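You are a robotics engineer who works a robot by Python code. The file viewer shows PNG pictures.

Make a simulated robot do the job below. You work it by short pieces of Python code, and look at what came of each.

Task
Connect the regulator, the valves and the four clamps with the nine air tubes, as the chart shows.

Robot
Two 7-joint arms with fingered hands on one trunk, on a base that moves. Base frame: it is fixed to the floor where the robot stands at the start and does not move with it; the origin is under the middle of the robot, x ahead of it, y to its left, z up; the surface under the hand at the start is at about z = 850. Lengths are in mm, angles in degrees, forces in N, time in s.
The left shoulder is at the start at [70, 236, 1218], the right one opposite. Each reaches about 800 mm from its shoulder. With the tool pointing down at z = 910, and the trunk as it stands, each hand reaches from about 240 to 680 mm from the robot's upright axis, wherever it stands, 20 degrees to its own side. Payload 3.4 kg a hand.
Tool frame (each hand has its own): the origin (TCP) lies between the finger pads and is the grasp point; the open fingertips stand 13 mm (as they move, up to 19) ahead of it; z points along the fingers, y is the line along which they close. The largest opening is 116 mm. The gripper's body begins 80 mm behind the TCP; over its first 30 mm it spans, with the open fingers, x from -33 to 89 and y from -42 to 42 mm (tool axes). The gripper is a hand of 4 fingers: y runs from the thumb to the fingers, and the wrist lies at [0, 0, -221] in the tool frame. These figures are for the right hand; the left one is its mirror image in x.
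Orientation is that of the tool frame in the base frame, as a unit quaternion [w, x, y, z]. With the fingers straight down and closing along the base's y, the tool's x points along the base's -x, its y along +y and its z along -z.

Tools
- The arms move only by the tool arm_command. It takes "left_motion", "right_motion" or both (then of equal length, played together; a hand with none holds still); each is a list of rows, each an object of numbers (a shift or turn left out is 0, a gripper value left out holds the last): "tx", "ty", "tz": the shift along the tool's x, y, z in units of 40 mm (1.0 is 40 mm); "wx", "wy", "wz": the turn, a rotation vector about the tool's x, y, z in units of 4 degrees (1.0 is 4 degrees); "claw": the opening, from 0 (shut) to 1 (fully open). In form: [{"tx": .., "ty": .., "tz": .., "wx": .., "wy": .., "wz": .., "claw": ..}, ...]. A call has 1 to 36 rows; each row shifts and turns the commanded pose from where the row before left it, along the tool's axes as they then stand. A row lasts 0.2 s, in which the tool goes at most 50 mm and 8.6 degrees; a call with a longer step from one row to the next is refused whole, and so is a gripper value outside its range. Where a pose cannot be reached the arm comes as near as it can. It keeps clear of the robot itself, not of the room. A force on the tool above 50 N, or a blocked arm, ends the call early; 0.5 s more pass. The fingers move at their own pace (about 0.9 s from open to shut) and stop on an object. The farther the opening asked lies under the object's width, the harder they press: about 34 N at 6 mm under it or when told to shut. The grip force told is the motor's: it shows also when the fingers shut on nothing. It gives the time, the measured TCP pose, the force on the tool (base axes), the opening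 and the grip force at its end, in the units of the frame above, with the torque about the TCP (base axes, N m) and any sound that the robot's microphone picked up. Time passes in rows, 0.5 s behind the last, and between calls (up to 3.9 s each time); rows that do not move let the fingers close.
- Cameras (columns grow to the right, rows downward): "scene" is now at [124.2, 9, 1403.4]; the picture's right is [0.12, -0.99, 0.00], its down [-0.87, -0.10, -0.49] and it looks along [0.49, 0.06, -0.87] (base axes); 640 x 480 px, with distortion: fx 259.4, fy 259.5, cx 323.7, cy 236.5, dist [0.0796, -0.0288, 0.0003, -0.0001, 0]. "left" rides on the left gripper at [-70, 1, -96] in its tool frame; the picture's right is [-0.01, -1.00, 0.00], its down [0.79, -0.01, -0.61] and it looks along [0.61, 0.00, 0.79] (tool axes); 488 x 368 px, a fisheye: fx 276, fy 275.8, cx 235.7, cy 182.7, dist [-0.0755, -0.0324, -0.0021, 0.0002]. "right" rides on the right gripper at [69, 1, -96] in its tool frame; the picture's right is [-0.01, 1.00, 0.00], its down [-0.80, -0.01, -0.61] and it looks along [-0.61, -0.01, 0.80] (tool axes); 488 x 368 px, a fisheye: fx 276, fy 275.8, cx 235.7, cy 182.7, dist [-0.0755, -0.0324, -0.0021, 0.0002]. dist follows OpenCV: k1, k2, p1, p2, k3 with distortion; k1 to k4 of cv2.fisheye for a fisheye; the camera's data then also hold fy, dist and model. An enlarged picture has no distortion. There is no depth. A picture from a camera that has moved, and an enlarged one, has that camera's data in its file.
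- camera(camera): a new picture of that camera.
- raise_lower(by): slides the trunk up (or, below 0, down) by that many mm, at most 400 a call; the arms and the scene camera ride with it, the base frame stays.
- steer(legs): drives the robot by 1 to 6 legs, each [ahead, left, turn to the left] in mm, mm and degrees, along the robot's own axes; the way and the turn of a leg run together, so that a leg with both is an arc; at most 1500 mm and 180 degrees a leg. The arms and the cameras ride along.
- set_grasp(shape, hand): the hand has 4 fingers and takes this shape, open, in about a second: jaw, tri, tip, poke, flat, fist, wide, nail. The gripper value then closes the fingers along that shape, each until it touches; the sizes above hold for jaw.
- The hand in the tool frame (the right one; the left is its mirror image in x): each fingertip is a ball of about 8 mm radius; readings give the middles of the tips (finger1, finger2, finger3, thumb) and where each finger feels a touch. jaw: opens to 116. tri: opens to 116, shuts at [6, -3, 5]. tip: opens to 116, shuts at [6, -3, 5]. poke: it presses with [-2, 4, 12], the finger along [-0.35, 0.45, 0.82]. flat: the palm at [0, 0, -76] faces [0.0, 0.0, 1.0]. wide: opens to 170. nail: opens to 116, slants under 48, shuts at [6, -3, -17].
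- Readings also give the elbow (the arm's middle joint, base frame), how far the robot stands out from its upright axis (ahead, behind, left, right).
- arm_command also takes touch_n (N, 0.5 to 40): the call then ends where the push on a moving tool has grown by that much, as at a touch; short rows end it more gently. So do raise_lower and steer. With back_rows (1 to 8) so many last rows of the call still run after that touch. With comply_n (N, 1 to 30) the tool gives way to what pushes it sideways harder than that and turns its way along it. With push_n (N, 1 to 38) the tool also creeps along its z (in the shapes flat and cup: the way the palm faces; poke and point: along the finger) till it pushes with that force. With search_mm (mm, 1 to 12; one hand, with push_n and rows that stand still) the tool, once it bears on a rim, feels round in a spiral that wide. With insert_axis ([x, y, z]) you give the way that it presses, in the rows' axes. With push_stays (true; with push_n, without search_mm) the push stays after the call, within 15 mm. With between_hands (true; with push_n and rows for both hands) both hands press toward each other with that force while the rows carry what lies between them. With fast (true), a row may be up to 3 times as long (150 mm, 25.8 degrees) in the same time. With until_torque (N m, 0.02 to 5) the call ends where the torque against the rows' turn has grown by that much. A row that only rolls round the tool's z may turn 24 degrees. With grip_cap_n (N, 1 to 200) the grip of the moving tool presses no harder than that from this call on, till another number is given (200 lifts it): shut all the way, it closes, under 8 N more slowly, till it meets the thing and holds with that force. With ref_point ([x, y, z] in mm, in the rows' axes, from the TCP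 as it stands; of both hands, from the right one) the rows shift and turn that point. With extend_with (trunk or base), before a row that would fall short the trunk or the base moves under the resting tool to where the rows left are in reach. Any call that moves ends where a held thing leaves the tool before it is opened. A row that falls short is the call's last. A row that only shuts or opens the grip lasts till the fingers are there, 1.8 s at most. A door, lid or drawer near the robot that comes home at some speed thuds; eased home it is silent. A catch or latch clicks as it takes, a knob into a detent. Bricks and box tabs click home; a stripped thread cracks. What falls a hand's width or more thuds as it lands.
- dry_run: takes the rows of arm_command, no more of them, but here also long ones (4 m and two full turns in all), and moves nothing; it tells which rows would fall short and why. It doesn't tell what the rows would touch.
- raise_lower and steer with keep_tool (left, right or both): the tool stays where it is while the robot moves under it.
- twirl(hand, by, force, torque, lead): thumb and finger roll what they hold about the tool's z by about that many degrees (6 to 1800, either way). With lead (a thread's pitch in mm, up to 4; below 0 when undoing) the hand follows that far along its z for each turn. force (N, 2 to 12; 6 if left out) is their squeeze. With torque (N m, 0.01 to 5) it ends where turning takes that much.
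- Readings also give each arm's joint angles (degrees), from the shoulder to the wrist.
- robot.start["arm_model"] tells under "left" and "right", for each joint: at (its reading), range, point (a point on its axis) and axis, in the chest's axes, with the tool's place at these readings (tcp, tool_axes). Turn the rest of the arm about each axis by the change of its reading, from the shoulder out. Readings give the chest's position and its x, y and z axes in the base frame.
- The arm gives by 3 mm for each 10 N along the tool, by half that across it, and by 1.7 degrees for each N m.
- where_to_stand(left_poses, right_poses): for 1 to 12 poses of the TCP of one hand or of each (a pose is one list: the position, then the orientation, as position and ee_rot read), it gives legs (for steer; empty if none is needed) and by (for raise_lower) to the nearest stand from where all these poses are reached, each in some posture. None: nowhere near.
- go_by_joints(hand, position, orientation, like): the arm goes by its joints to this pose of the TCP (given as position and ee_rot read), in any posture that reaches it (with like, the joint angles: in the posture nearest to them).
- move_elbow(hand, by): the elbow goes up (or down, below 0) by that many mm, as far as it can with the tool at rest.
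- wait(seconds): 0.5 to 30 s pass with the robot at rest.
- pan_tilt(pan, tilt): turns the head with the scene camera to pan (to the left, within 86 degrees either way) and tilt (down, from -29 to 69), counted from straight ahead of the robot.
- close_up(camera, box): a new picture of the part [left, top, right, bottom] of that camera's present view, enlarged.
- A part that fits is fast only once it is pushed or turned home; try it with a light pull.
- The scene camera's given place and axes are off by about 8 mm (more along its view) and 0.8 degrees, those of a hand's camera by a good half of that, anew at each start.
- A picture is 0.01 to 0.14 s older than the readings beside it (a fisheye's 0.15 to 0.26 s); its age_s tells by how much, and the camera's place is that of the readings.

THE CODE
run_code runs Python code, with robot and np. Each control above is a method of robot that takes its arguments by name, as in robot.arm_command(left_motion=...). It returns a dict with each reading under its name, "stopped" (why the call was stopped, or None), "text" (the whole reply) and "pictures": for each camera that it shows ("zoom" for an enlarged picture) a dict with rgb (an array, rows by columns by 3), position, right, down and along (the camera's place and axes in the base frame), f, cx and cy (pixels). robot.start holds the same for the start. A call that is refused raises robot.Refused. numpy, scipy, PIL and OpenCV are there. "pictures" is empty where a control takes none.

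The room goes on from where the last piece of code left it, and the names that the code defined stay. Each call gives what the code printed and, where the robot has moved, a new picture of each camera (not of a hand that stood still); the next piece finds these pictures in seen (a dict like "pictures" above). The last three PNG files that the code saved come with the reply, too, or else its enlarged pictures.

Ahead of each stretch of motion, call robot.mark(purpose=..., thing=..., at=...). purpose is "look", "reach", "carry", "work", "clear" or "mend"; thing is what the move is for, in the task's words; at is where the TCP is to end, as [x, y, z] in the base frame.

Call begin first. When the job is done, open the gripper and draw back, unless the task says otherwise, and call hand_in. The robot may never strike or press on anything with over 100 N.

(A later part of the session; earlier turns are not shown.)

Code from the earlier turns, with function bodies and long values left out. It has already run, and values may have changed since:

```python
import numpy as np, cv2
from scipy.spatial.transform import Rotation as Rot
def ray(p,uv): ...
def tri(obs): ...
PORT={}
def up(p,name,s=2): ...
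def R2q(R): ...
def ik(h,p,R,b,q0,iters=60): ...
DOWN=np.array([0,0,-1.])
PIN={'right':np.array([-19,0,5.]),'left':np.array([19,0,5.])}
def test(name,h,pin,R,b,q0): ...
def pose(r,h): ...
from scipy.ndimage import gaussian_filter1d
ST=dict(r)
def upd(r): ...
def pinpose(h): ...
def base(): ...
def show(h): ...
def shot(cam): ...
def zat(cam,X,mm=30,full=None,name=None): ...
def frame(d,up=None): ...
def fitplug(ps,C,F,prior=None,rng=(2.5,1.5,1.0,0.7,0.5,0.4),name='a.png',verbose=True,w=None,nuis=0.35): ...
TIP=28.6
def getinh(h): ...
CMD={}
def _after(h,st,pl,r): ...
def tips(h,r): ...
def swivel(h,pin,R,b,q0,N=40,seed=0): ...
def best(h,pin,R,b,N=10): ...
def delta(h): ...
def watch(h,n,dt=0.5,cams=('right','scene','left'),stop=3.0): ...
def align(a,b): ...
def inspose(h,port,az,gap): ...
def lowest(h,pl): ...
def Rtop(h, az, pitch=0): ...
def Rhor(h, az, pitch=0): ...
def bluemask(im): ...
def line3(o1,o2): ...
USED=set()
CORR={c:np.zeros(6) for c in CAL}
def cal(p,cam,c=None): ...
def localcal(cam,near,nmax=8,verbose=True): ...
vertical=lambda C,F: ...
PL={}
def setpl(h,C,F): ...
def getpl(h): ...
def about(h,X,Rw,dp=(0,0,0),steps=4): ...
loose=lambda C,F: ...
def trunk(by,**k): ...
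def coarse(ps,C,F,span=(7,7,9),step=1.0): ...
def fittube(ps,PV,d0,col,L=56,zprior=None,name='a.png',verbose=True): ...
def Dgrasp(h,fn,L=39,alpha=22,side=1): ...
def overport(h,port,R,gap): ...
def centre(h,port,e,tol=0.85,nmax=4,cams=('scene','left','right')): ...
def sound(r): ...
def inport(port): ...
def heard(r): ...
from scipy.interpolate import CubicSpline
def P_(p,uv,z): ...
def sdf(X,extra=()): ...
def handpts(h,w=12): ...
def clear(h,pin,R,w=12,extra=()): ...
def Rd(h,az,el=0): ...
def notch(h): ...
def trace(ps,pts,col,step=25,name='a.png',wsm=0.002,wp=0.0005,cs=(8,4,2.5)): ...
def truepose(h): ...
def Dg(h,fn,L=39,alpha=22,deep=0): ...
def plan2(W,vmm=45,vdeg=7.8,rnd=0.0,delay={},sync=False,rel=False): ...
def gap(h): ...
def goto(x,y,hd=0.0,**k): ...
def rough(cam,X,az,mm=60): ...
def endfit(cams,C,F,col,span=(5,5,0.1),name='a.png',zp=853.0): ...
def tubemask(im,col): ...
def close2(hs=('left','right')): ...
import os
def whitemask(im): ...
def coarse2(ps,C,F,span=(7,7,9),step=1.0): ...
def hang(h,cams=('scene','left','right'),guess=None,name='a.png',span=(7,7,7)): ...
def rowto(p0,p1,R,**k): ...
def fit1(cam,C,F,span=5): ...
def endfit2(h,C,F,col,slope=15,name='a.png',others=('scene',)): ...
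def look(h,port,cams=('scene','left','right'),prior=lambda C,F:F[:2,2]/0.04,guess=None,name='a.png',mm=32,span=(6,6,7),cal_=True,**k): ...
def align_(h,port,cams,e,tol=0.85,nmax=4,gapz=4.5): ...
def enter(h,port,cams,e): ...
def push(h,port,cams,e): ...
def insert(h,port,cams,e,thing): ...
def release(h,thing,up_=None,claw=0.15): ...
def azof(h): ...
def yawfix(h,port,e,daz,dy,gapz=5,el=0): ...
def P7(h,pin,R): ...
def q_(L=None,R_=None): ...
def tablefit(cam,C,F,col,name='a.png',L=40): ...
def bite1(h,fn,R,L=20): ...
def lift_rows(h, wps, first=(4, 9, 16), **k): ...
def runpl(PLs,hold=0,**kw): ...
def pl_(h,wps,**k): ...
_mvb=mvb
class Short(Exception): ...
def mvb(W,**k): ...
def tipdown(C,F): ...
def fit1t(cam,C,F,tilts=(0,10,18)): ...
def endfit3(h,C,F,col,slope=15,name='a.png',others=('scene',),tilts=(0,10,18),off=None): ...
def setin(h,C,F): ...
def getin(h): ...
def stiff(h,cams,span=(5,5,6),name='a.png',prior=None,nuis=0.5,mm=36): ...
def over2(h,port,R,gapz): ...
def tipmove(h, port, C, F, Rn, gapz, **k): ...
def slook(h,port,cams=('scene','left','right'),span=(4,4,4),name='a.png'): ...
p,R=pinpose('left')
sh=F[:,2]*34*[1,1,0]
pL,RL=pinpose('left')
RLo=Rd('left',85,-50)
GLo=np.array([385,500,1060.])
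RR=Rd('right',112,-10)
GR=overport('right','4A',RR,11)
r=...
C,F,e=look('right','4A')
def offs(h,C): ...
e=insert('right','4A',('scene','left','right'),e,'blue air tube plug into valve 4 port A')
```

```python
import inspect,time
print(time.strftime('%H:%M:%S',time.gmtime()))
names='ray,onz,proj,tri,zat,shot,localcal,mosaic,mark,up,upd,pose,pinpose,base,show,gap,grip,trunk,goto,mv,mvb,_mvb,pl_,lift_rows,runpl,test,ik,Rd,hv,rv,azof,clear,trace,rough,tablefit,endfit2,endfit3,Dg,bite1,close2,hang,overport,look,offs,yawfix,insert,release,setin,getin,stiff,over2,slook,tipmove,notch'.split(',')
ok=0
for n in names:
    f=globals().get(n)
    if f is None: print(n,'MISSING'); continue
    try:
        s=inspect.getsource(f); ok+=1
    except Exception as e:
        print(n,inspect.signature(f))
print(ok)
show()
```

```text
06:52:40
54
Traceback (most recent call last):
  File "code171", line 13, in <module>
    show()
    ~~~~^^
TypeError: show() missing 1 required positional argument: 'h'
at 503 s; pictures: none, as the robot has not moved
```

```python
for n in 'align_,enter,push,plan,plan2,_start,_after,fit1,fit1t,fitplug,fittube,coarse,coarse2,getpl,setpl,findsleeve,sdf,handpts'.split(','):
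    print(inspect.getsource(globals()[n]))
release('right','blue tube (valve 4 A - clamp M A)',up_=65)
show('right');show('left');print(base())
up(shot('scene'),'a.png',2)
```

```text
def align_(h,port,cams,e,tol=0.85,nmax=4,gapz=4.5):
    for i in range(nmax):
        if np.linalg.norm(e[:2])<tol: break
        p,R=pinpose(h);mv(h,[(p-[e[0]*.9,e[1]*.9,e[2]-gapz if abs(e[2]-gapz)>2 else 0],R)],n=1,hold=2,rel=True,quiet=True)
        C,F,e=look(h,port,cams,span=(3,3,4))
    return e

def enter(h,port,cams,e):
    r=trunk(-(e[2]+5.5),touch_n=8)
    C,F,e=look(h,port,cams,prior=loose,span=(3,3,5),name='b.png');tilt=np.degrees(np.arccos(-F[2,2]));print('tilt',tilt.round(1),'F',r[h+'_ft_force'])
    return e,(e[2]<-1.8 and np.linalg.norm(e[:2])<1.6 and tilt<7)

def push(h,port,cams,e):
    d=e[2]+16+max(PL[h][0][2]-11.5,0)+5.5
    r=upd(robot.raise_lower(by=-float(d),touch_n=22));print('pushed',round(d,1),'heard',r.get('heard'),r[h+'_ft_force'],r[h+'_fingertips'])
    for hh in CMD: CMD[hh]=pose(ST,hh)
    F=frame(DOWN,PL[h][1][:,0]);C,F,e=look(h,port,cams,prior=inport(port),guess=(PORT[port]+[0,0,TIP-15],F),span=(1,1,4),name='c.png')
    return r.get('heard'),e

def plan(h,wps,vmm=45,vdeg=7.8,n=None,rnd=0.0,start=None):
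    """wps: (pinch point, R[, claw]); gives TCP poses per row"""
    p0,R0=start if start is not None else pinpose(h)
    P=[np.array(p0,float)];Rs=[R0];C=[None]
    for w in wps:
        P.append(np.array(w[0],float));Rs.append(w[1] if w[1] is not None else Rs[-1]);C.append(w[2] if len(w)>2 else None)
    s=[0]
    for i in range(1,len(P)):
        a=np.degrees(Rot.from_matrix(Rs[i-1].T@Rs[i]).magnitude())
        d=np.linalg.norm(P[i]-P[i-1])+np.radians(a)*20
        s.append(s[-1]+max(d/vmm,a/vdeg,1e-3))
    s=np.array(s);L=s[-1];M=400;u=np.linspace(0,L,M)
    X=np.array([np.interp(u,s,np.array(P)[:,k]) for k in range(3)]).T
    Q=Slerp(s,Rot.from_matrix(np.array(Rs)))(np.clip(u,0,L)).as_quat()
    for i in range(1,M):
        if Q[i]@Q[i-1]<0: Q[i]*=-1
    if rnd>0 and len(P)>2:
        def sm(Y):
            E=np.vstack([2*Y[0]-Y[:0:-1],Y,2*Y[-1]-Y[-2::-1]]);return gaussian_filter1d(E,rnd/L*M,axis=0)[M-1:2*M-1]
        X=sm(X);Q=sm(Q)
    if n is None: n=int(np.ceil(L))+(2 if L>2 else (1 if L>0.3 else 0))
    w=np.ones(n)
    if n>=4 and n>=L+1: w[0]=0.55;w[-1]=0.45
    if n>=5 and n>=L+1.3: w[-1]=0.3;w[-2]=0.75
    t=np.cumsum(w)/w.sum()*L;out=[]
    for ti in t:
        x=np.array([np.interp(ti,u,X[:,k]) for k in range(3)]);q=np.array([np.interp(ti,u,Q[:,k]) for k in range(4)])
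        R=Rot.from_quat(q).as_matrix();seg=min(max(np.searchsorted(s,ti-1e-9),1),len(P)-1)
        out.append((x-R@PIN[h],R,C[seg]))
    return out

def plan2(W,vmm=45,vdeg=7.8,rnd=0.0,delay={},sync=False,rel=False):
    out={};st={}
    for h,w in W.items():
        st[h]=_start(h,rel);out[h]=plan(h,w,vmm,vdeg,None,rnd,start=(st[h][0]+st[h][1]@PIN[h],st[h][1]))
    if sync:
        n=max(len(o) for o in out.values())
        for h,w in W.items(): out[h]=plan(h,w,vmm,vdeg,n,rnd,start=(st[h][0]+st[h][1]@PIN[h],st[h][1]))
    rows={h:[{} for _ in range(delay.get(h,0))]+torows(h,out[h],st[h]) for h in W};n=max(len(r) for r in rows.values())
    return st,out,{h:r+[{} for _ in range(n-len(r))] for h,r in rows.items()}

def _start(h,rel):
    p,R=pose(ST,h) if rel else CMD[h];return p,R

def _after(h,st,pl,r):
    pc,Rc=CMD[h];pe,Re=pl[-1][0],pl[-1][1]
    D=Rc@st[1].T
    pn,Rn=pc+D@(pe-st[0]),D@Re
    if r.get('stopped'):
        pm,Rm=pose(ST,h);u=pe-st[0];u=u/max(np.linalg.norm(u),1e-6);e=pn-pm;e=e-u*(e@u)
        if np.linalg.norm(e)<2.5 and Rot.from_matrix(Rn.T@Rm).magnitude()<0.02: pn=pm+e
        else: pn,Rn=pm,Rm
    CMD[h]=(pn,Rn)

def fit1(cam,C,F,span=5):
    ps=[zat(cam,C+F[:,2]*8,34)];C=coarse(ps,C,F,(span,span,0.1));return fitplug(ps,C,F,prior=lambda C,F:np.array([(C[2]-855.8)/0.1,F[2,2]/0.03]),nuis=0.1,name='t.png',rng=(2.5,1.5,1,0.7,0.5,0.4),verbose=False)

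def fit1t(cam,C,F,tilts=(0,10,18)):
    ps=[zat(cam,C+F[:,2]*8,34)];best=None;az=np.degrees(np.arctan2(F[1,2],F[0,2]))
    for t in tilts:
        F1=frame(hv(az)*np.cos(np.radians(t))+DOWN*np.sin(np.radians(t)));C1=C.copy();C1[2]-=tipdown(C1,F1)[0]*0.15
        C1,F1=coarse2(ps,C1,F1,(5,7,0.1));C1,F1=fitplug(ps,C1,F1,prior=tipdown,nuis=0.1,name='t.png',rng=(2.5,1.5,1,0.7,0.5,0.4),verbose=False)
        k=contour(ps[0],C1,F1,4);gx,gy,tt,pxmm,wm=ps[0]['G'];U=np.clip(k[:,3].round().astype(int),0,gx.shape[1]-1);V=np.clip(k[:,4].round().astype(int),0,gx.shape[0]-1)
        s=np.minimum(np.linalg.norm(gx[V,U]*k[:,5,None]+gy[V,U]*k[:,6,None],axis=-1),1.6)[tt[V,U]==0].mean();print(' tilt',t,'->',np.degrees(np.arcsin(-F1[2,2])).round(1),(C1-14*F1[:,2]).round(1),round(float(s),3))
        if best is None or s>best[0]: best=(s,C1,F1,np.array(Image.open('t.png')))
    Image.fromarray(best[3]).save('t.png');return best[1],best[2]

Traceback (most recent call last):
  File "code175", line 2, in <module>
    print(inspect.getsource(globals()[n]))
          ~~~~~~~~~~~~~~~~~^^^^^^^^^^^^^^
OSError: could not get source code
at 503 s; pictures: none, as the robot has not moved
```

```python
release('right','blue tube (valve 4 A - clamp M A)',up_=65)
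show('right');show('left');print(base())
up(shot('scene'),'a.png',2)
```

```text
right pinch [ 288.4  361.9 1027.3] z [ 0.058 -0.145 -0.988] F [-0.6, -0.6, 0.3] w 18.2 gf 0.0 q [123.2, 29.1, -112.8, 126.4, 107.3, -77.8, 66.8] elbow [227.2, 121.2, 1344.4]
left pinch [ 385.1  501.1 1092.8] z [-0.068 -0.76  -0.647] F [0.3, 0.8, 0.0] w 17.6 gf 0.0 q [81.5, 53.9, -78.2, 107.2, -57.2, 60.5, 39.6] elbow [191.2, 910.7, 1198.6]
(-60.6, 472.2, -0.0, 1218.8)
at 507 s; pictures: scene, right, left, a.png
```

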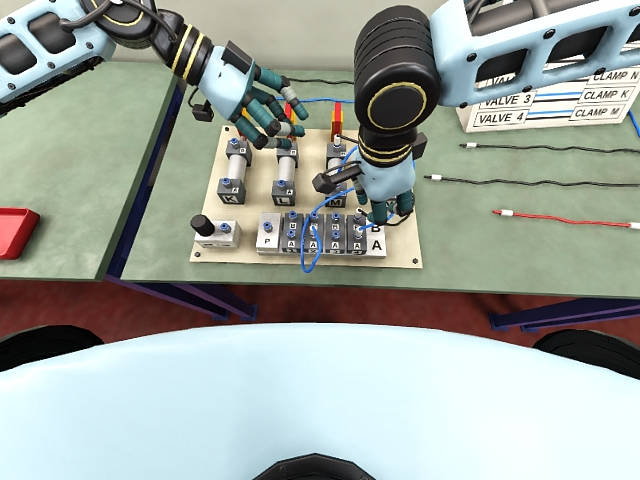

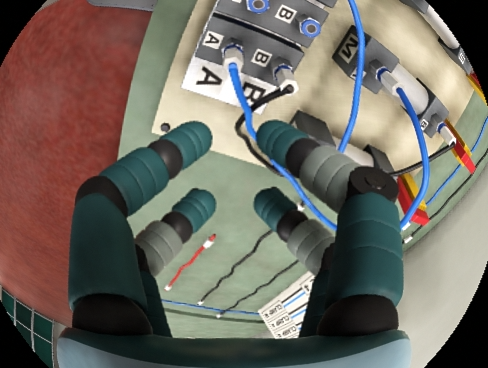

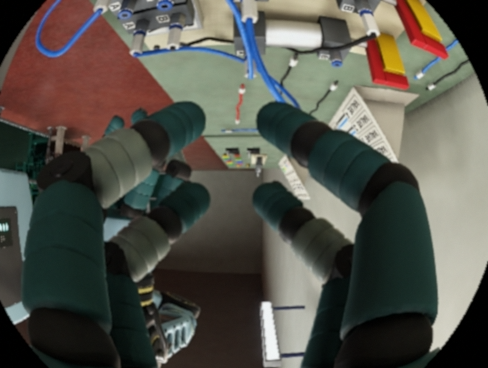

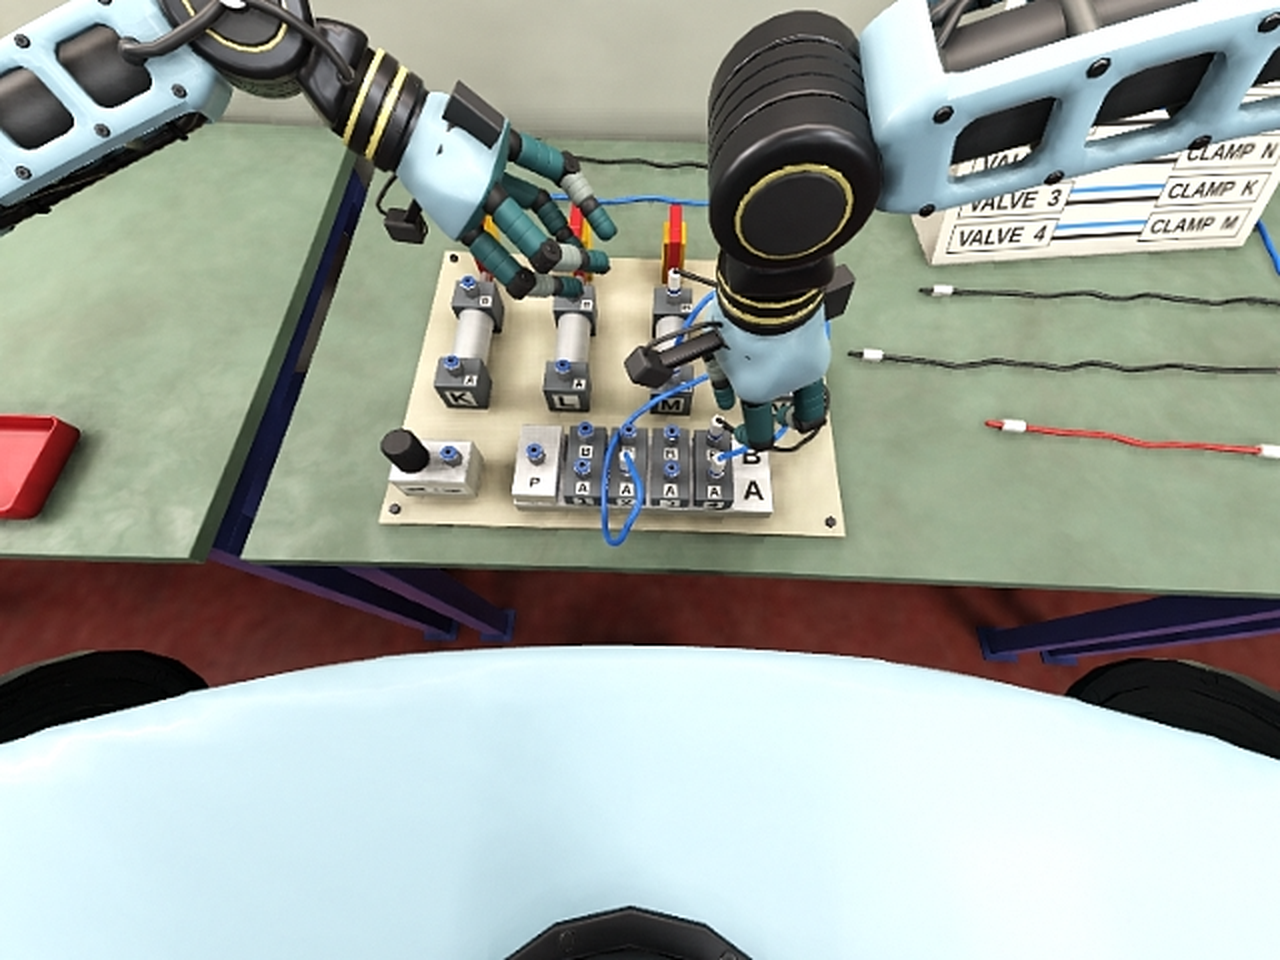

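```python
import linecache
ks=sorted([k for k in linecache.cache if str(k).startswith('code')],key=lambda k:int(k[4:]))
CORR['left']=np.zeros(6);CORR['right']=np.zeros(6)
up(zat('scene',[480,80,852],260),'a.png',1)
up(zat('scene',[330,450,930],190),'b.png',1)
print({k:ST[k] for k in ST if 'pan' in k or 'tilt' in k or 'head' in k})
```

```text
{'robot x, y, heading': [-60.6, 472.2, -0.0], 'head pan, tilt': [0.0, 66.0]}
at 507 s; pictures: a.png, b.png
```

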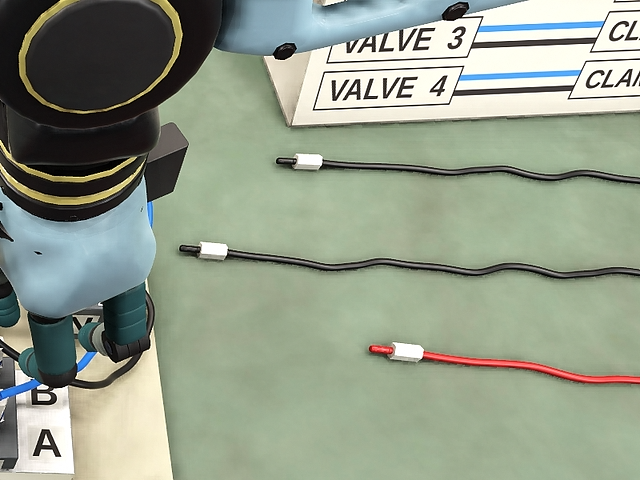

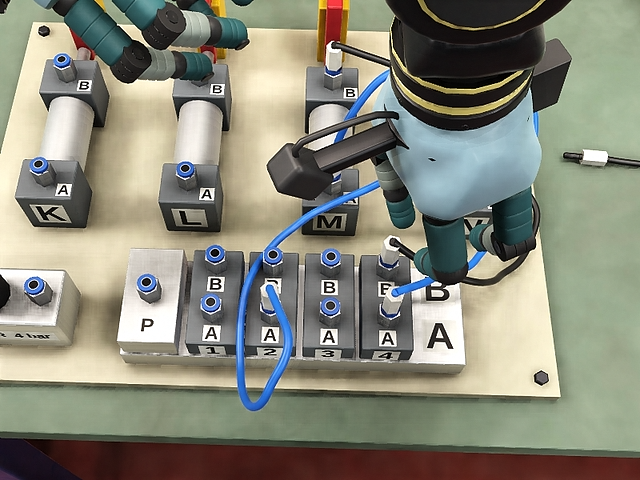

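```python
for hh in CMD: CMD[hh]=pose(ST,hh)
RR=Rd('right',-92,30);RL=Rd('left',88,25)
b=(-16,0,0,1200.)
q=ST['right_joint angles']
for az in (130,170,210,250): q,_,_=ik('right',np.array([400,-200,1050.]),Rd('right',az,10),b,q)
q=test('Rbite','right',(443,-273,856),RR,b,q);test('Rhigh','right',(450,-190,1120),Rd('right',-90,40),b,q)
q=test('Lbite','left',(458,130,865),Rd('left',90,35),b,ST['left_joint angles']);test('Lhigh','left',(458,130,1130),Rd('left',90,35),b,q)
robot.mark(purpose='reach',thing='black air tube (valve 2 B - clamp N B), right end',at=(np.array([443,-273,856.])-RR@PIN['right']).tolist())
W={'right':[(np.array([310,330,1075.]),Rd('right',140,-3),0.13),(np.array([360,250,1085.]),Rd('right',205,12)),(np.array([398,205,1050.]),RR)],'left':[(np.array([400,560,1125.]),Rd('left',86,-20),0.13),(np.array([415,630,1120.]),RL)]}
_mvb(W,rnd=0.6,sync=True,dryrun=True)
```

```text
Rbite          e=0.001 [  96   39 -123   99   77  -88 -115] elbow [ 280. -389. 1211.] wrist [ 442. -176. 1065.]
Rhigh          e=0.000 [ 128   19 -118   91  105 -113 -123] elbow [ 270. -303. 1352.] wrist [ 446.  -58. 1309.]
Lbite          e=0.000 [  89   11 -114   80  -98   99   70] elbow [ 325.  260. 1186.] wrist [ 454.   12. 1065.]
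Lhigh          e=0.000 [ 125   11 -113   80  -71  113   57] elbow [ 281.  262. 1350.] wrist [ 454.   12. 1330.]
23 rows
every row is in reach
left fingertips at the last pose, as now bent (base frame): [[399.0, 664.0, 1141.0], [398.0, 629.0, 1126.0], [432.0, 628.0, 1125.0], [433.0, 663.0, 1141.0]]
right fingertips at the last pose, as now bent (base frame): [[380.0, 174.0, 1071.0], [381.0, 207.0, 1053.0], [415.0, 206.0, 1053.0], [414.0, 174.0, 1071.0]]
at 507 s; pictures: scene
```

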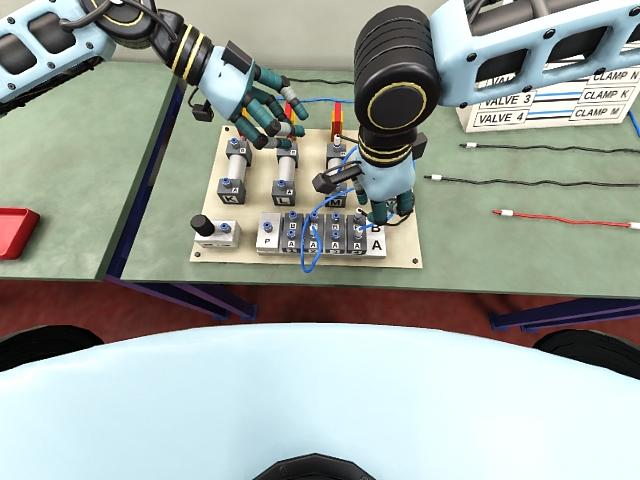

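```python
W['left'][-1]=(np.array([415,630,1120.]),Rd('left',88,10))
r=mvb(W,rnd=0.6,sync=True,hold=1)
localcal('scene',PORT['MA'],8)
S1=zat('scene',[400,420,940],230);up(S1,'a.png',2)
r=goto(-16,0)
CORR['scene']=np.zeros(6)
S2=zat('scene',[400,420,940],230);up(S2,'b.png',1)
```

```text
right pinch [ 397.8  203.2 1047.7] z [-0.015 -0.493 -0.87 ] F [0.1, 0.1, -0.2] w 15.7 gf 0.1 q [116.1, 43.4, -114.0, 105.5, 91.2, -105.3, -122.1] elbow [210.3, 65.1, 1306.2]
  err [-0.2 -2.  -2.4] gap 31.7
left pinch [ 414.7  629.  1121.4] z [ 0.01   0.173 -0.985] F [0.1, -0.2, 0.4] w 14.5 gf 0.0 q [113.3, 37.2, -95.9, 95.0, -76.9, 104.7, 55.2] elbow [226.2, 849.1, 1308.2]
  err [-0.4 -1.   1.4] gap 32.7
scene ['3B', '2B', '1B', '3A', 'LA', '1A', 'LB', 'NB'] [-0.1 -0.1 -0.   0.4  0.2  0. ] rms 0.1
base (-17.0, -4.0, -0.2, 1219.0) gaps 32.7 31.7 None
at 515 s; pictures: scene, right, left, a.png, b.png
```

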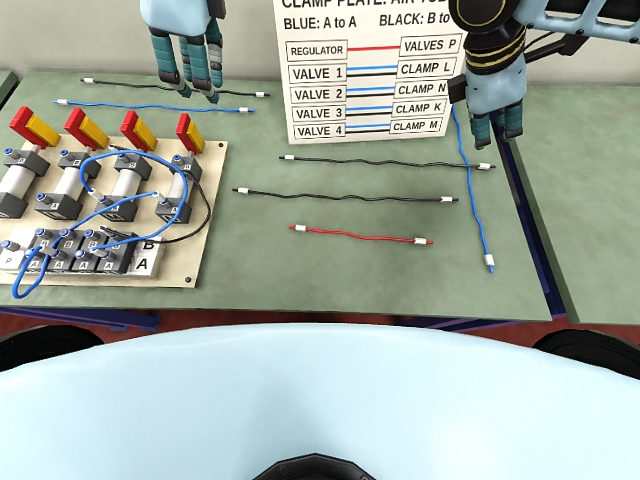

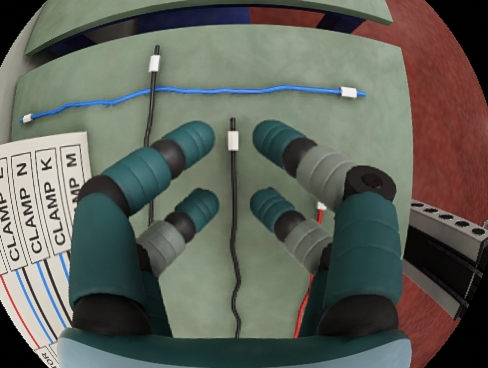

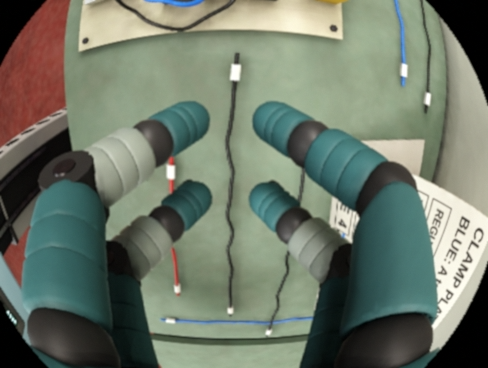

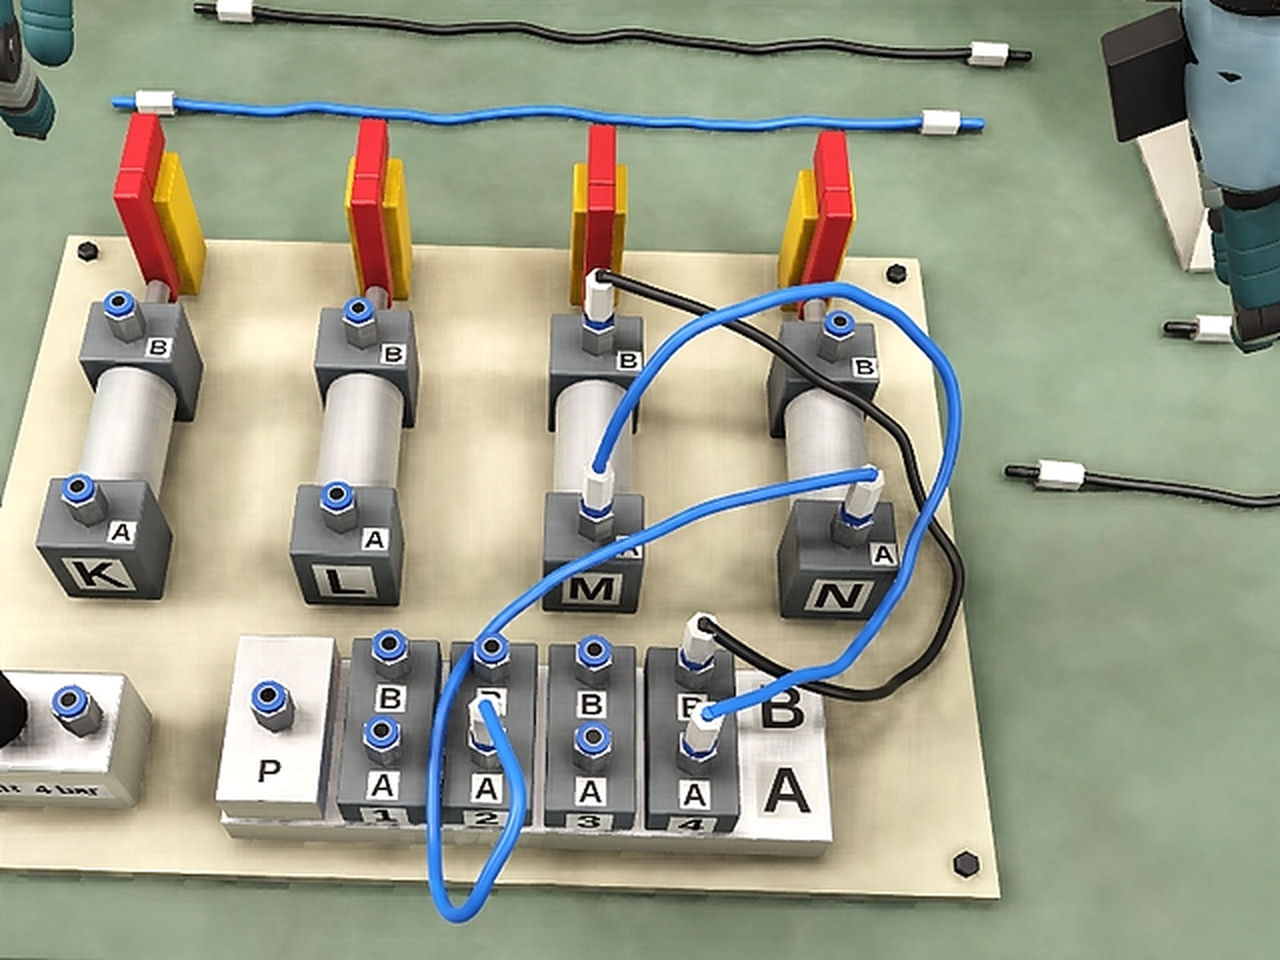

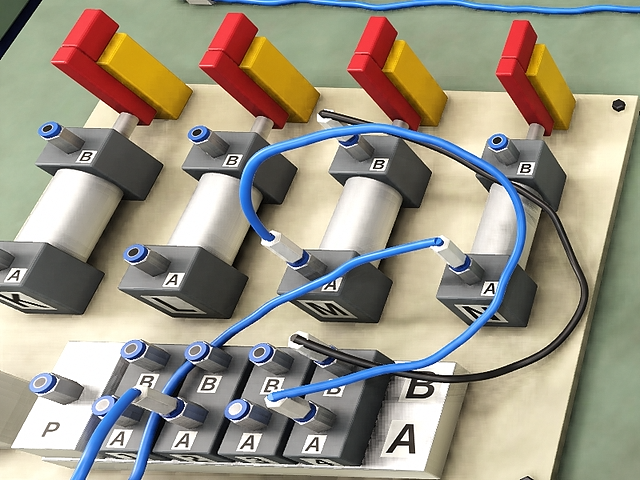

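```python
localcal('scene',PORT['NB'],8);S2=zat('scene',[400,420,940],230)
def stereo_curve(p1,uv1,p2,uv2,n=60):
    def dens(uv):
        uv=np.array(uv,float);a=np.r_[0,np.cumsum(np.linalg.norm(np.diff(uv,axis=0),axis=1))];return CubicSpline(a,uv)(np.linspace(0,a[-1],n))
    A=dens(uv1);B=dens(uv2);d1=ray(p1,A);d2=ray(p2,B);o=np.array(p2['position'])-p1['position']
    N=np.cross(d1[:,None],d2[None]);E=np.abs(N@o)/np.linalg.norm(N,axis=2)
    D=np.full((n,n),1e9);D[0,0]=E[0,0];K={}
    for i in range(n):
        for j in range(n):
            for di,dj,w in((1,1,0),(1,0,1.),(0,1,1.)):
                if i>=di and j>=dj and D[i-di,j-dj]+E[i,j]+w<D[i,j]: D[i,j]=D[i-di,j-dj]+E[i,j]+w;K[i,j]=(i-di,j-dj)
    k=(n-1,n-1);path=[k]
    while k!=(0,0): k=K[k];path.append(k)
    X=np.array([tri([(p1,A[i]),(p2,B[j])])[0] for i,j in path[::-1]]);return gaussian_filter1d(X,2,axis=0,mode='nearest')
u1=np.array([(598,468),(622,400),(680,335),(760,300),(830,290),(900,320),(950,390),(940,480),(905,575),(850,655),(780,690),(710,714)])/2
u2=[(272,240),(248,205),(258,162),(310,135),(380,128),(450,148),(505,185),(520,230),(500,300),(450,350),(370,376),(274,398)]
X=stereo_curve(S1,u1,S2,u2);f4A=trace([S1,S2],X,'blue',name='b.png');print(f4A.L);print(np.array([f4A(a) for a in np.arange(0,f4A.L,30)]).round())
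CORR['scene']=np.zeros(6);CORR['right']=np.zeros(6)
CR,FR=rough('scene',(442,-307),-90,40);CR,FR,fR=tablefit('scene',CR,FR,'black')
CL,FL=rough('scene',(459,195),90,40);print(CR,CL)
```

```text
scene ['NB', '3B', 'LB', '2B', '3A', 'LA', '1B', '1A'] [-0.1  0.  -0.2 -0.2 -0.8 -0.4] rms 0.2
460.41709396597014
[[ 391.  441.  960.]
 [ 398.  432.  987.]
 [ 410.  415. 1009.]
 [ 422.  389. 1017.]
 [ 433.  362. 1016.]
 [ 443.  336. 1006.]
 [ 445.  311.  989.]
 [ 441.  289.  969.]
 [ 426.  277.  947.]
 [ 403.  281.  928.]
 [ 379.  292.  915.]
 [ 352.  305.  909.]
 [ 328.  321.  910.]
 [ 308.  341.  922.]
 [ 294.  363.  937.]
 [ 279.  385.  949.]]
tube [[441.9, -290.8, 856.2], [442.6, -271.9, 854.1], [443.4, -253.1, 852.1], [443.4, -253.1, 852.1]] cost -2.39
[ 441.83559389 -304.80946158  855.79048834] [464.57898918 187.87485244 856.        ]
at 515 s; pictures: b.png, a.png
```

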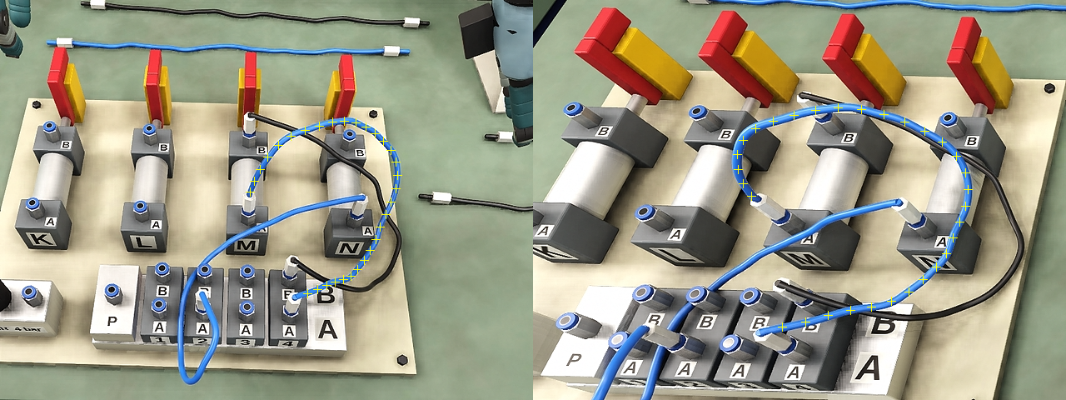

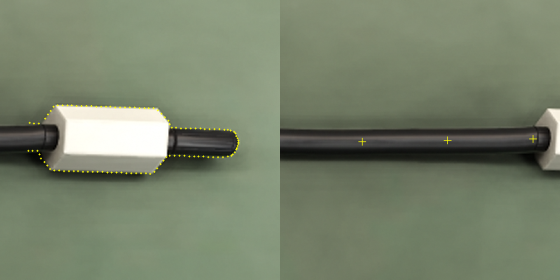

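```python
GR,RR,azr,_=Dg('right',fR,20,0);RR=Rd('right',azr,30);GR[2]=856
r=mvb({'right':[(GR+[0,25,90],RR),(GR-RR[:,2]*25,RR)],'left':[(np.array([462,140,985.]),Rd('left',88,8))]},rnd=0.5,sync=True,hold=3)
CR,FR,fR=tablefit('right',CR,FR,'black');print(fR(20)-GR)
```

```text
right pinch [ 442.1 -254.3  877.1] z [-0.02  -0.497 -0.868] F [0.1, -0.1, -0.4] w 15.7 gf 0.0 q [96.1, 35.3, -121.3, 98.7, 78.3, -89.1, -112.9] elbow [292.8, -381.9, 1233.0]
  err [-1.   4.1 -0.5] gap 31.7
left pinch [463.2 139.9 983.8] z [ 0.001  0.14  -0.99 ] F [-0.3, -0.5, -0.1] w 14.5 gf 0.1 q [99.5, 37.8, -102.2, 99.5, -87.8, 89.4, 59.1] elbow [284.6, 376.6, 1253.2]
  err [ 1.2 -0.2 -1.2] gap 32.7
tube [[444.1, -290.8, 856.3], [444.6, -271.9, 854.1], [444.9, -253.0, 852.1], [444.9, -253.0, 852.1]] cost -2.3
[ 1.96433394  0.04096085 -1.98574442]
at 517 s; pictures: scene, right, left, a.png
```

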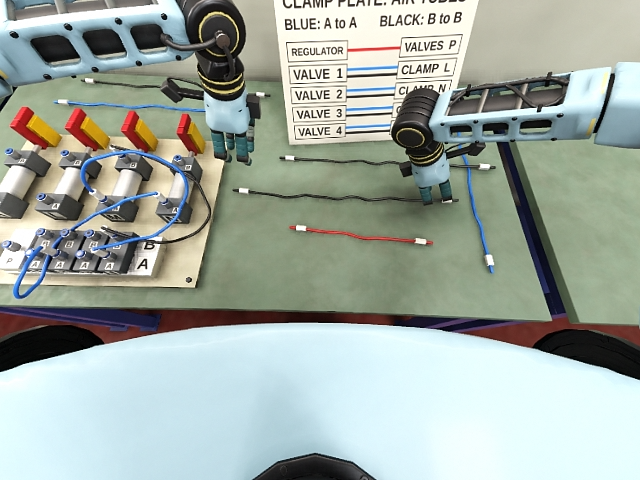

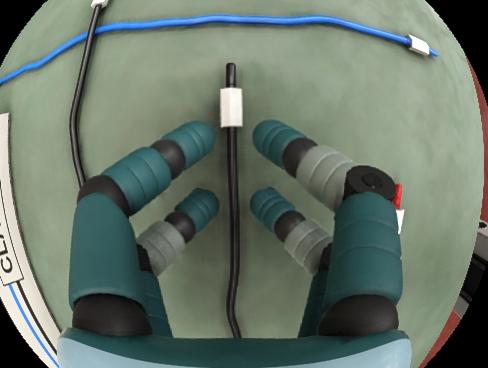

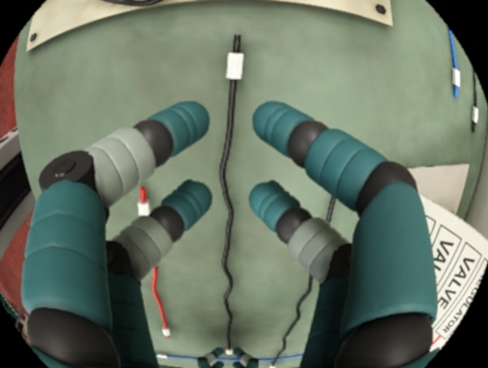

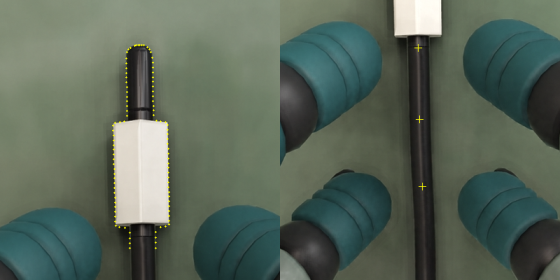

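```python
pR=bite1('right',fR,RR)
GRh=np.array([450,-222,1125.]);RRh=Rd('right',-90,42)
if gap('right')>14.5:
    robot.mark(purpose='carry',thing='black air tube, right end raised so the left end can be gripped',at=(GRh-RRh@PIN['right']).tolist())
    r=runpl({'right':lift_rows('right',[(np.array([447,-250,1000.]),Rd('right',-90,35)),(GRh,RRh)],vmm=26,rnd=0.5),'left':pl_('left',[(np.array([463,112,932.]),Rd('left',89,8))],vmm=8)},hold=3)
    CL,FL=rough('left',(463,155),90,50);CL,FL,fL=endfit3('left',CL,FL,'black',slope=12)
    GL,RL,azl,ell=Dg('left',fL,41,24,3);print(GL,azl,ell,clear('left',GL,RL,15))
```

```text
right pinch [ 445.6 -274.1  858.4] z [-0.02  -0.502 -0.864] F [0.5, -0.5, -0.6] w 15.7 gf 0.1 q [94.0, 36.4, -122.7, 96.5, 75.8, -86.7, -114.5] elbow [288.4, -382.6, 1222.3]
  err [ 1.  -3.1  2.5] gap 31.7
bite gap 14.6 [0.8, 1.0, 4.4]
right pinch [ 449.6 -222.8 1123.4] z [ 0.001 -0.667 -0.745] F [0.7, -0.1, -0.3] w 0.0 gf 2.6 q [129.6, 21.9, -122.4, 95.1, 103.6, -110.1, -123.5] elbow [263.8, -322.1, 1374.0]
  gap 12.6
left pinch [462.4 113.8 931.4] z [ 0.001  0.144 -0.99 ] F [0.4, 0.2, -0.1] w 14.5 gf 0.1 q [94.8, 31.7, -105.4, 95.9, -91.1, 84.1, 63.3] elbow [300.7, 353.2, 1234.5]
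  gap 32.7
heard thud, thud
 tilt 0 -> -0.0 [457.5 121.8 855.8] 1.6
 tilt 10 -> 0.0 [457.5 121.8 855.8] 1.6
 tilt 18 -> 19.0 [458.2 123.4 865.4] 1.55
scene offset [-1.  -3.   0.1]
tube [[457.4, 121.7, 855.6], [457.0, 102.8, 854.4], [456.0, 83.8, 853.7], [454.8, 67.9, 853.3]] cost -4.19
[455.8451313   82.19772794 850.90290261] 87.67942307552713 26.88103318318835 (np.float64(172.33921830380632), np.float64(-2.829308380383395))
at 525 s; pictures: scene, right, left, a.png
```

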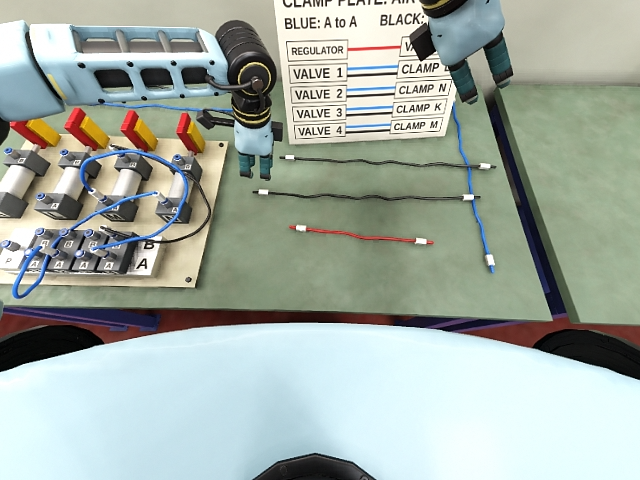

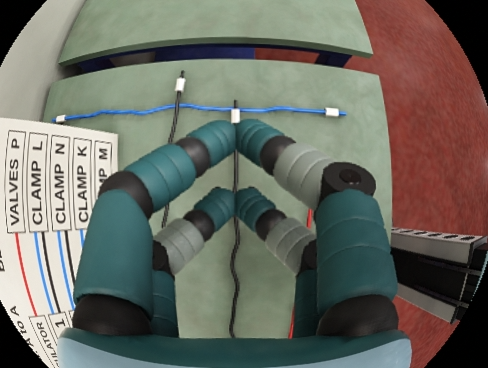

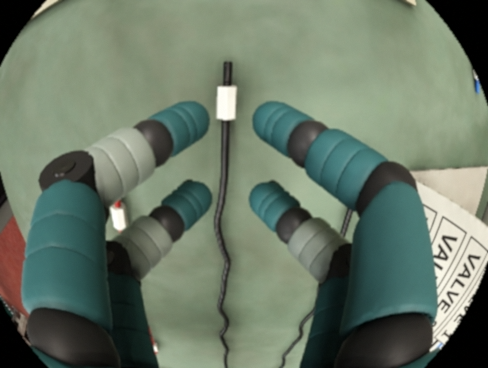

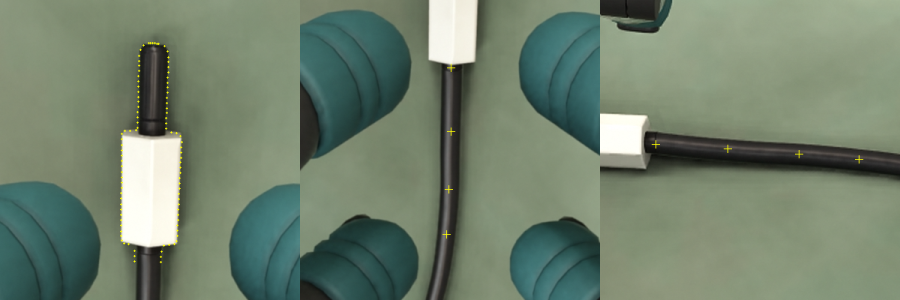

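```python
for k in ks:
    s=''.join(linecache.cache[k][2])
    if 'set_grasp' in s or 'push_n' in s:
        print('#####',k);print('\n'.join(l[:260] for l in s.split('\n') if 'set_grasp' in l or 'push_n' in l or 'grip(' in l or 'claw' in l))
up(zat('scene',(447,-350,856),60),'a.png',1)
```

```text
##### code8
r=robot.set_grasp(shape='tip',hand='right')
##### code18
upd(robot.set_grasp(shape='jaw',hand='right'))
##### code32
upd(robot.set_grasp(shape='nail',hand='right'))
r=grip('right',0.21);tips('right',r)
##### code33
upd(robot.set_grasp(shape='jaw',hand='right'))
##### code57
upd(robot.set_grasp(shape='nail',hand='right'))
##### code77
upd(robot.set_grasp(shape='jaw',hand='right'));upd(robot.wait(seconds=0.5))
at 525 s; pictures: a.png
```

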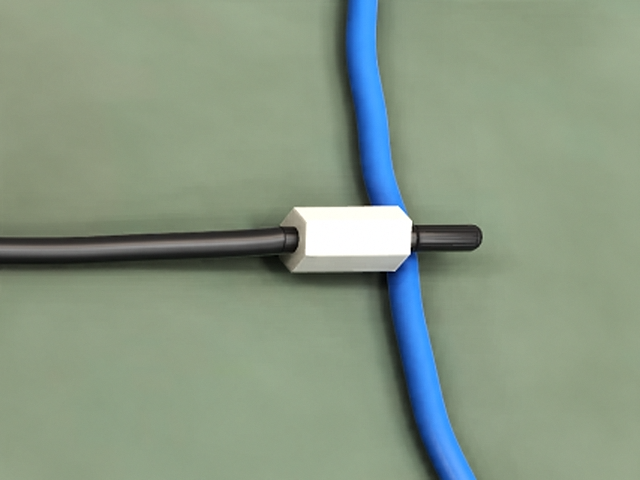

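```python
r=robot.camera(camera='scene');print([k for k in r if 'position' in k],r.get('right_position'),ST['right_position'])
def shot(cam):
    r=robot.camera(camera=cam)
    if 'right_position' in r: upd(r)
    return cal(r['pictures'][cam],cam)
CR,FR=rough('scene',(447,-360),-90,40);print(CR,FR[:,2])
RR=Rd('right',-90,30);GR=CR-22*FR[:,2];GR[2]=857
robot.mark(purpose='mend',thing='black air tube, right end gripped again',at=(GR-RR@PIN['right']).tolist())
r=mvb({'right':[(GR+[0,30,95],RR,0.13),(GR-RR[:,2]*25,RR)],'left':[(np.array([457,78,932.]),Rd('left',89,8))]},rnd=0.5,sync=True,hold=3)
shot('right');show('right')
ps=[zat('right',CR+[0,-8,2],34),zat('scene',CR+[0,-8,2],34)];C,F=coarse2(ps[:1],CR+[0,0,2],FR,(5,6,0.1));C,F=fitplug(ps,C,F,prior=None,nuis=1.2,name='a.png');print(C,F[:,2],C-14*F[:,2])
```

```text
[] None [449.6, -230.9, 1142.8]
[ 448.51652645 -356.89077536  856.        ] [ 0.01017498 -0.99994823  0.        ]
right pinch [ 445.9 -322.1  878.2] z [-0.005 -0.504 -0.864] F [0.1, -0.2, 0.5] w 15.0 gf 0.2 q [98.9, 45.2, -124.4, 100.8, 73.9, -86.5, -121.5] elbow [264.3, -417.9, 1233.7]
  err [-2.4  0.3 -0.4] gap 30.4
left pinch [457.5  80.3 931.1] z [ 0.001  0.144 -0.99 ] F [0.9, -0.7, 0.4] w 14.5 gf 0.0 q [94.2, 26.3, -104.6, 94.2, -90.5, 84.6, 66.9] elbow [308.3, 325.7, 1229.5]
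  err [ 0.5  2.2 -0.9] gap 32.7
right pinch [ 445.9 -322.1  878.2] z [-0.005 -0.504 -0.864] F [0.1, -0.2, 0.5] w 15.0 gf 0.2 q [98.9, 45.2, -124.4, 100.8, 73.9, -86.5, -121.5] elbow [264.3, -417.9, 1233.7]
plug [ 447.94 -353.05  856.83] d [-0.004 -1.     0.02 ] az -90.2 pts [173, 112] inl 0.93 nuis [[-0.5, 1.4], [1.5, 0.3]]
[ 447.93824518 -353.04528134  856.83315856] [-0.00363078 -0.9997954   0.01989909] [ 447.98907608 -339.04814572  856.55457136]
at 528 s; pictures: scene, right, left, a.png
```

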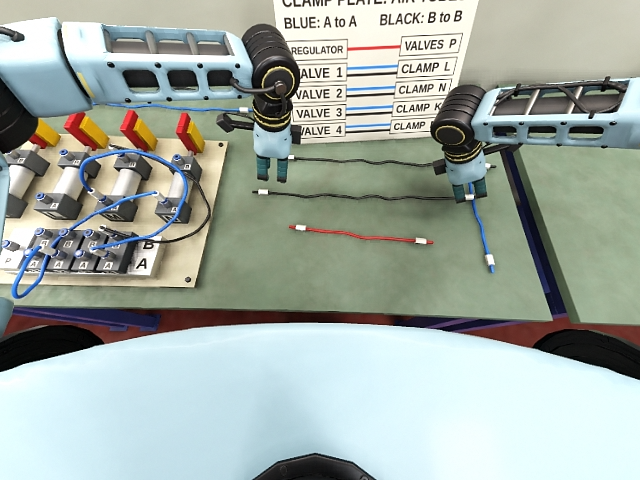

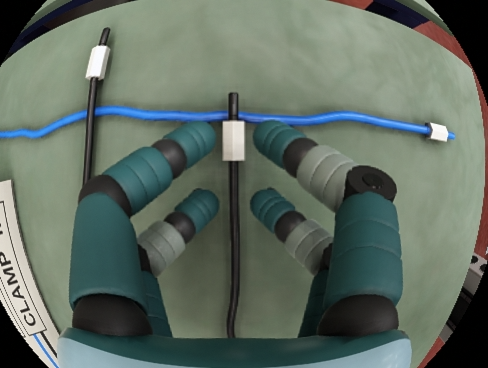

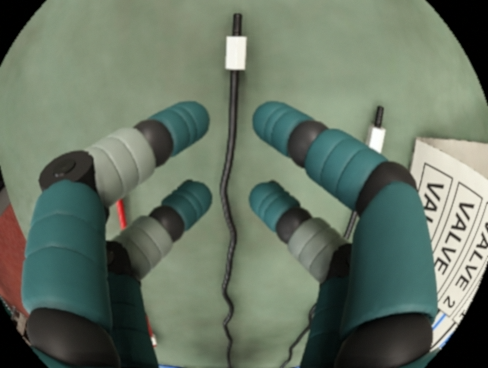

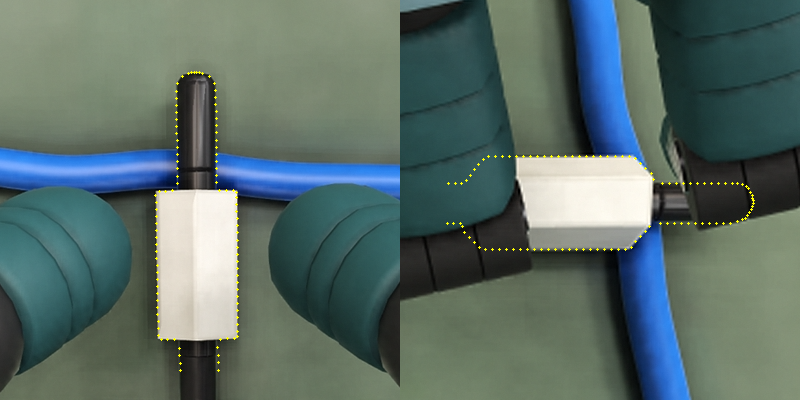

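```python
def rawcam(h):
    p=robot.camera(camera=h)['pictures'][h];return np.array(p['position'],float),np.array([p['right'],p['down'],p['along']],float).T
MOUNT={}
for h in ('left','right'):
    p=robot.start['pictures'][h];t,R=pose(robot.start,h);MOUNT[h]=(R.T@(np.array(p['position'])-t),R.T@np.array([p['right'],p['down'],p['along']],float).T)
def settle(hs=('left','right'),verbose=False):
    for h in hs:
        c,Rc=rawcam(h);R=Rot.from_matrix(Rc@MOUNT[h][1].T).as_matrix();t=c-R@MOUNT[h][0];t0,R0=pose(ST,h)
        if verbose: print(h,'settled by',(t-t0).round(2),np.degrees(Rot.from_matrix(R@R0.T).as_rotvec()).round(2))
        ST[h+'_position']=t.tolist();ST[h+'_ee_rot']=R2q(R)
settle(verbose=True);show('right')
def bite0(h,PV,d,R,L=8):
    # PV pivot, d direction toward the plug's tip
    G=PV-d*L+R[:,2]*3.5;G[2]=854.8
    mvb({h:[(G-R[:,2]*4,R),(G,R)]},vmm=13,rel=True)
    r=upd(robot.arm_command(**{h+'_motion':[{},{},{'claw':0.0}]},push_n=3,grip_cap_n=5));CMD[h]=pose(ST,h);p,R_=pose(ST,h)
    T=p+np.array(r[h+'_fingertips'])@R_.T;print('bite gap',gap(h),r[h+'_ft_force'],'tips',T[np.argsort(T[:,2])[:2]].round(1),'target',(PV-d*L).round(1));return pinpose(h)[0]
pR=bite0('right',C-14*F[:,2],F[:,2],RR)
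r=mvb({'right':[(pR+[0,0,16],RR)]},vmm=8,hold=2)
up(zat('right',pR+[0,-5,16],40),'a.png',1)
```

```text
left settled by [-2.44 -1.99 -1.51] [-0.08  0.04  0.11]
right settled by [2.32 0.61 0.7 ] [ 0.29 -0.01  0.06]
right pinch [ 448.2 -321.4  878.9] z [-0.005 -0.499 -0.866] F [0.1, -0.2, 0.5] w 15.0 gf 0.2 q [98.9, 45.2, -124.4, 100.8, 73.9, -86.5, -121.5] elbow [264.3, -417.9, 1233.7]
right pinch [ 447.  -332.1  856.5] z [ 0.007 -0.5   -0.866] F [-0.1, 0.2, 7.0] w 14.9 gf 0.1 q [96.2, 45.7, -125.5, 99.3, 71.1, -83.3, -121.8] elbow [260.1, -421.7, 1224.6]
  err [-1.   0.7  1.7] gap 31.6
bite gap 17.2 [0.4, 0.0, 6.9] tips [[ 456.1 -330.9  859.5]
 [ 438.9 -330.8  859.7]] target [ 448.  -331.   856.4]
right pinch [ 447.1 -333.1  871.2] z [-0.005 -0.498 -0.867] F [0.0, 1.0, -0.6] w 0.0 gf 4.5 q [98.0, 46.6, -124.5, 100.3, 72.7, -85.5, -122.9] elbow [258.0, -426.1, 1229.9]
  err [-0.8 -1.2 -2.8] gap 16.6
at 533 s; pictures: scene, right, a.png
```

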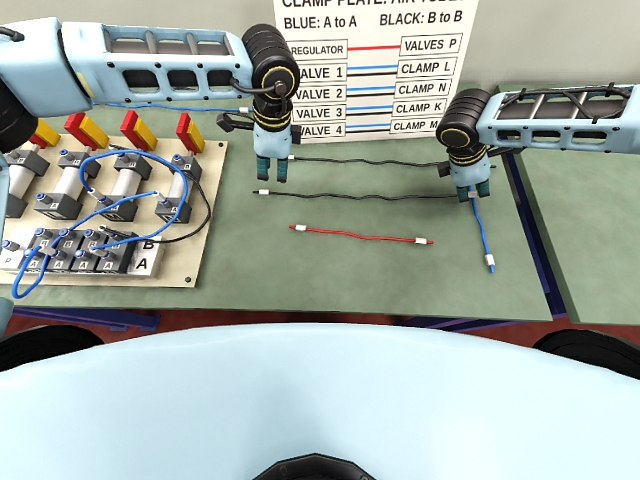

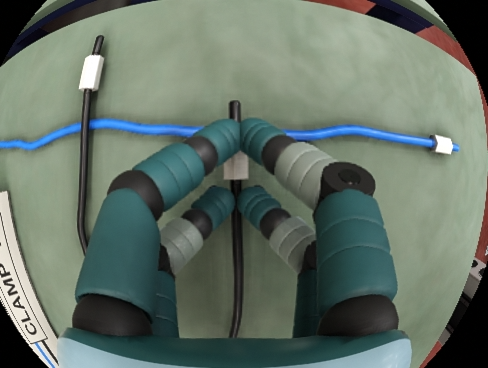

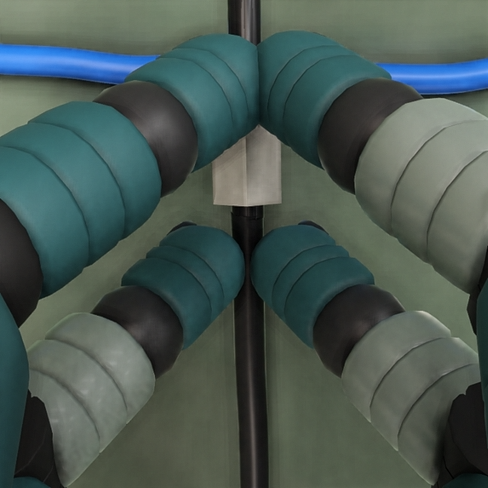

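```python
GRh=np.array([450,-275,1120.]);RRh=Rd('right',-90,42)
robot.mark(purpose='carry',thing='black air tube, right end raised so the left end can be gripped',at=(GRh-RRh@PIN['right']).tolist())
r=runpl({'right':pl_('right',[(np.array([448,-315,990.]),Rd('right',-90,35)),(GRh,RRh)],vmm=24,rnd=0.5),'left':pl_('left',[(np.array([456,62,932.]),Rd('left',89,8))],vmm=8)},hold=3)
settle()
CL,FL=rough('left',(456,105),90,50);CL,FL,fL=endfit3('left',CL,FL,'black',slope=12)
GL,RL,azl,ell=Dg('left',fL,41,24,3);print(GL,azl,ell,clear('left',GL,RL,15))
```

```text
right pinch [ 450.3 -275.2 1117.6] z [-0.002 -0.668 -0.744] F [-0.1, 1.4, -0.9] w 0.0 gf 5.4 q [129.1, 31.6, -123.0, 99.9, 96.8, -110.8, -127.0] elbow [252.7, -363.8, 1359.5]
  gap 16.6
left pinch [456.3  62.5 930.4] z [ 0.001  0.144 -0.99 ] F [-0.4, 0.3, -0.3] w 14.5 gf 0.0 q [93.9, 23.5, -104.1, 92.3, -90.2, 84.9, 67.9] elbow [315.5, 315.4, 1228.2]
  gap 32.7
 tilt 0 -> 0.7 [455.5  82.5 856.1] 1.6
 tilt 10 -> 10.8 [455.5  83.  860.4] 1.6
 tilt 18 -> 10.8 [455.5  83.  860.4] 1.6
scene offset [-1.  -2.   0.1]
tube [[455.5, 82.5, 856.1], [454.4, 63.7, 858.7], [453.1, 45.0, 861.7], [451.8, 29.3, 864.4]] cost -4.27
[452.88555337  42.8759414  859.29483484] 86.19826506968859 15.492174133118283 (np.float64(190.08453487614395), np.float64(5.849502620286671))
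at 539 s; pictures: scene, right, left, a.png
```

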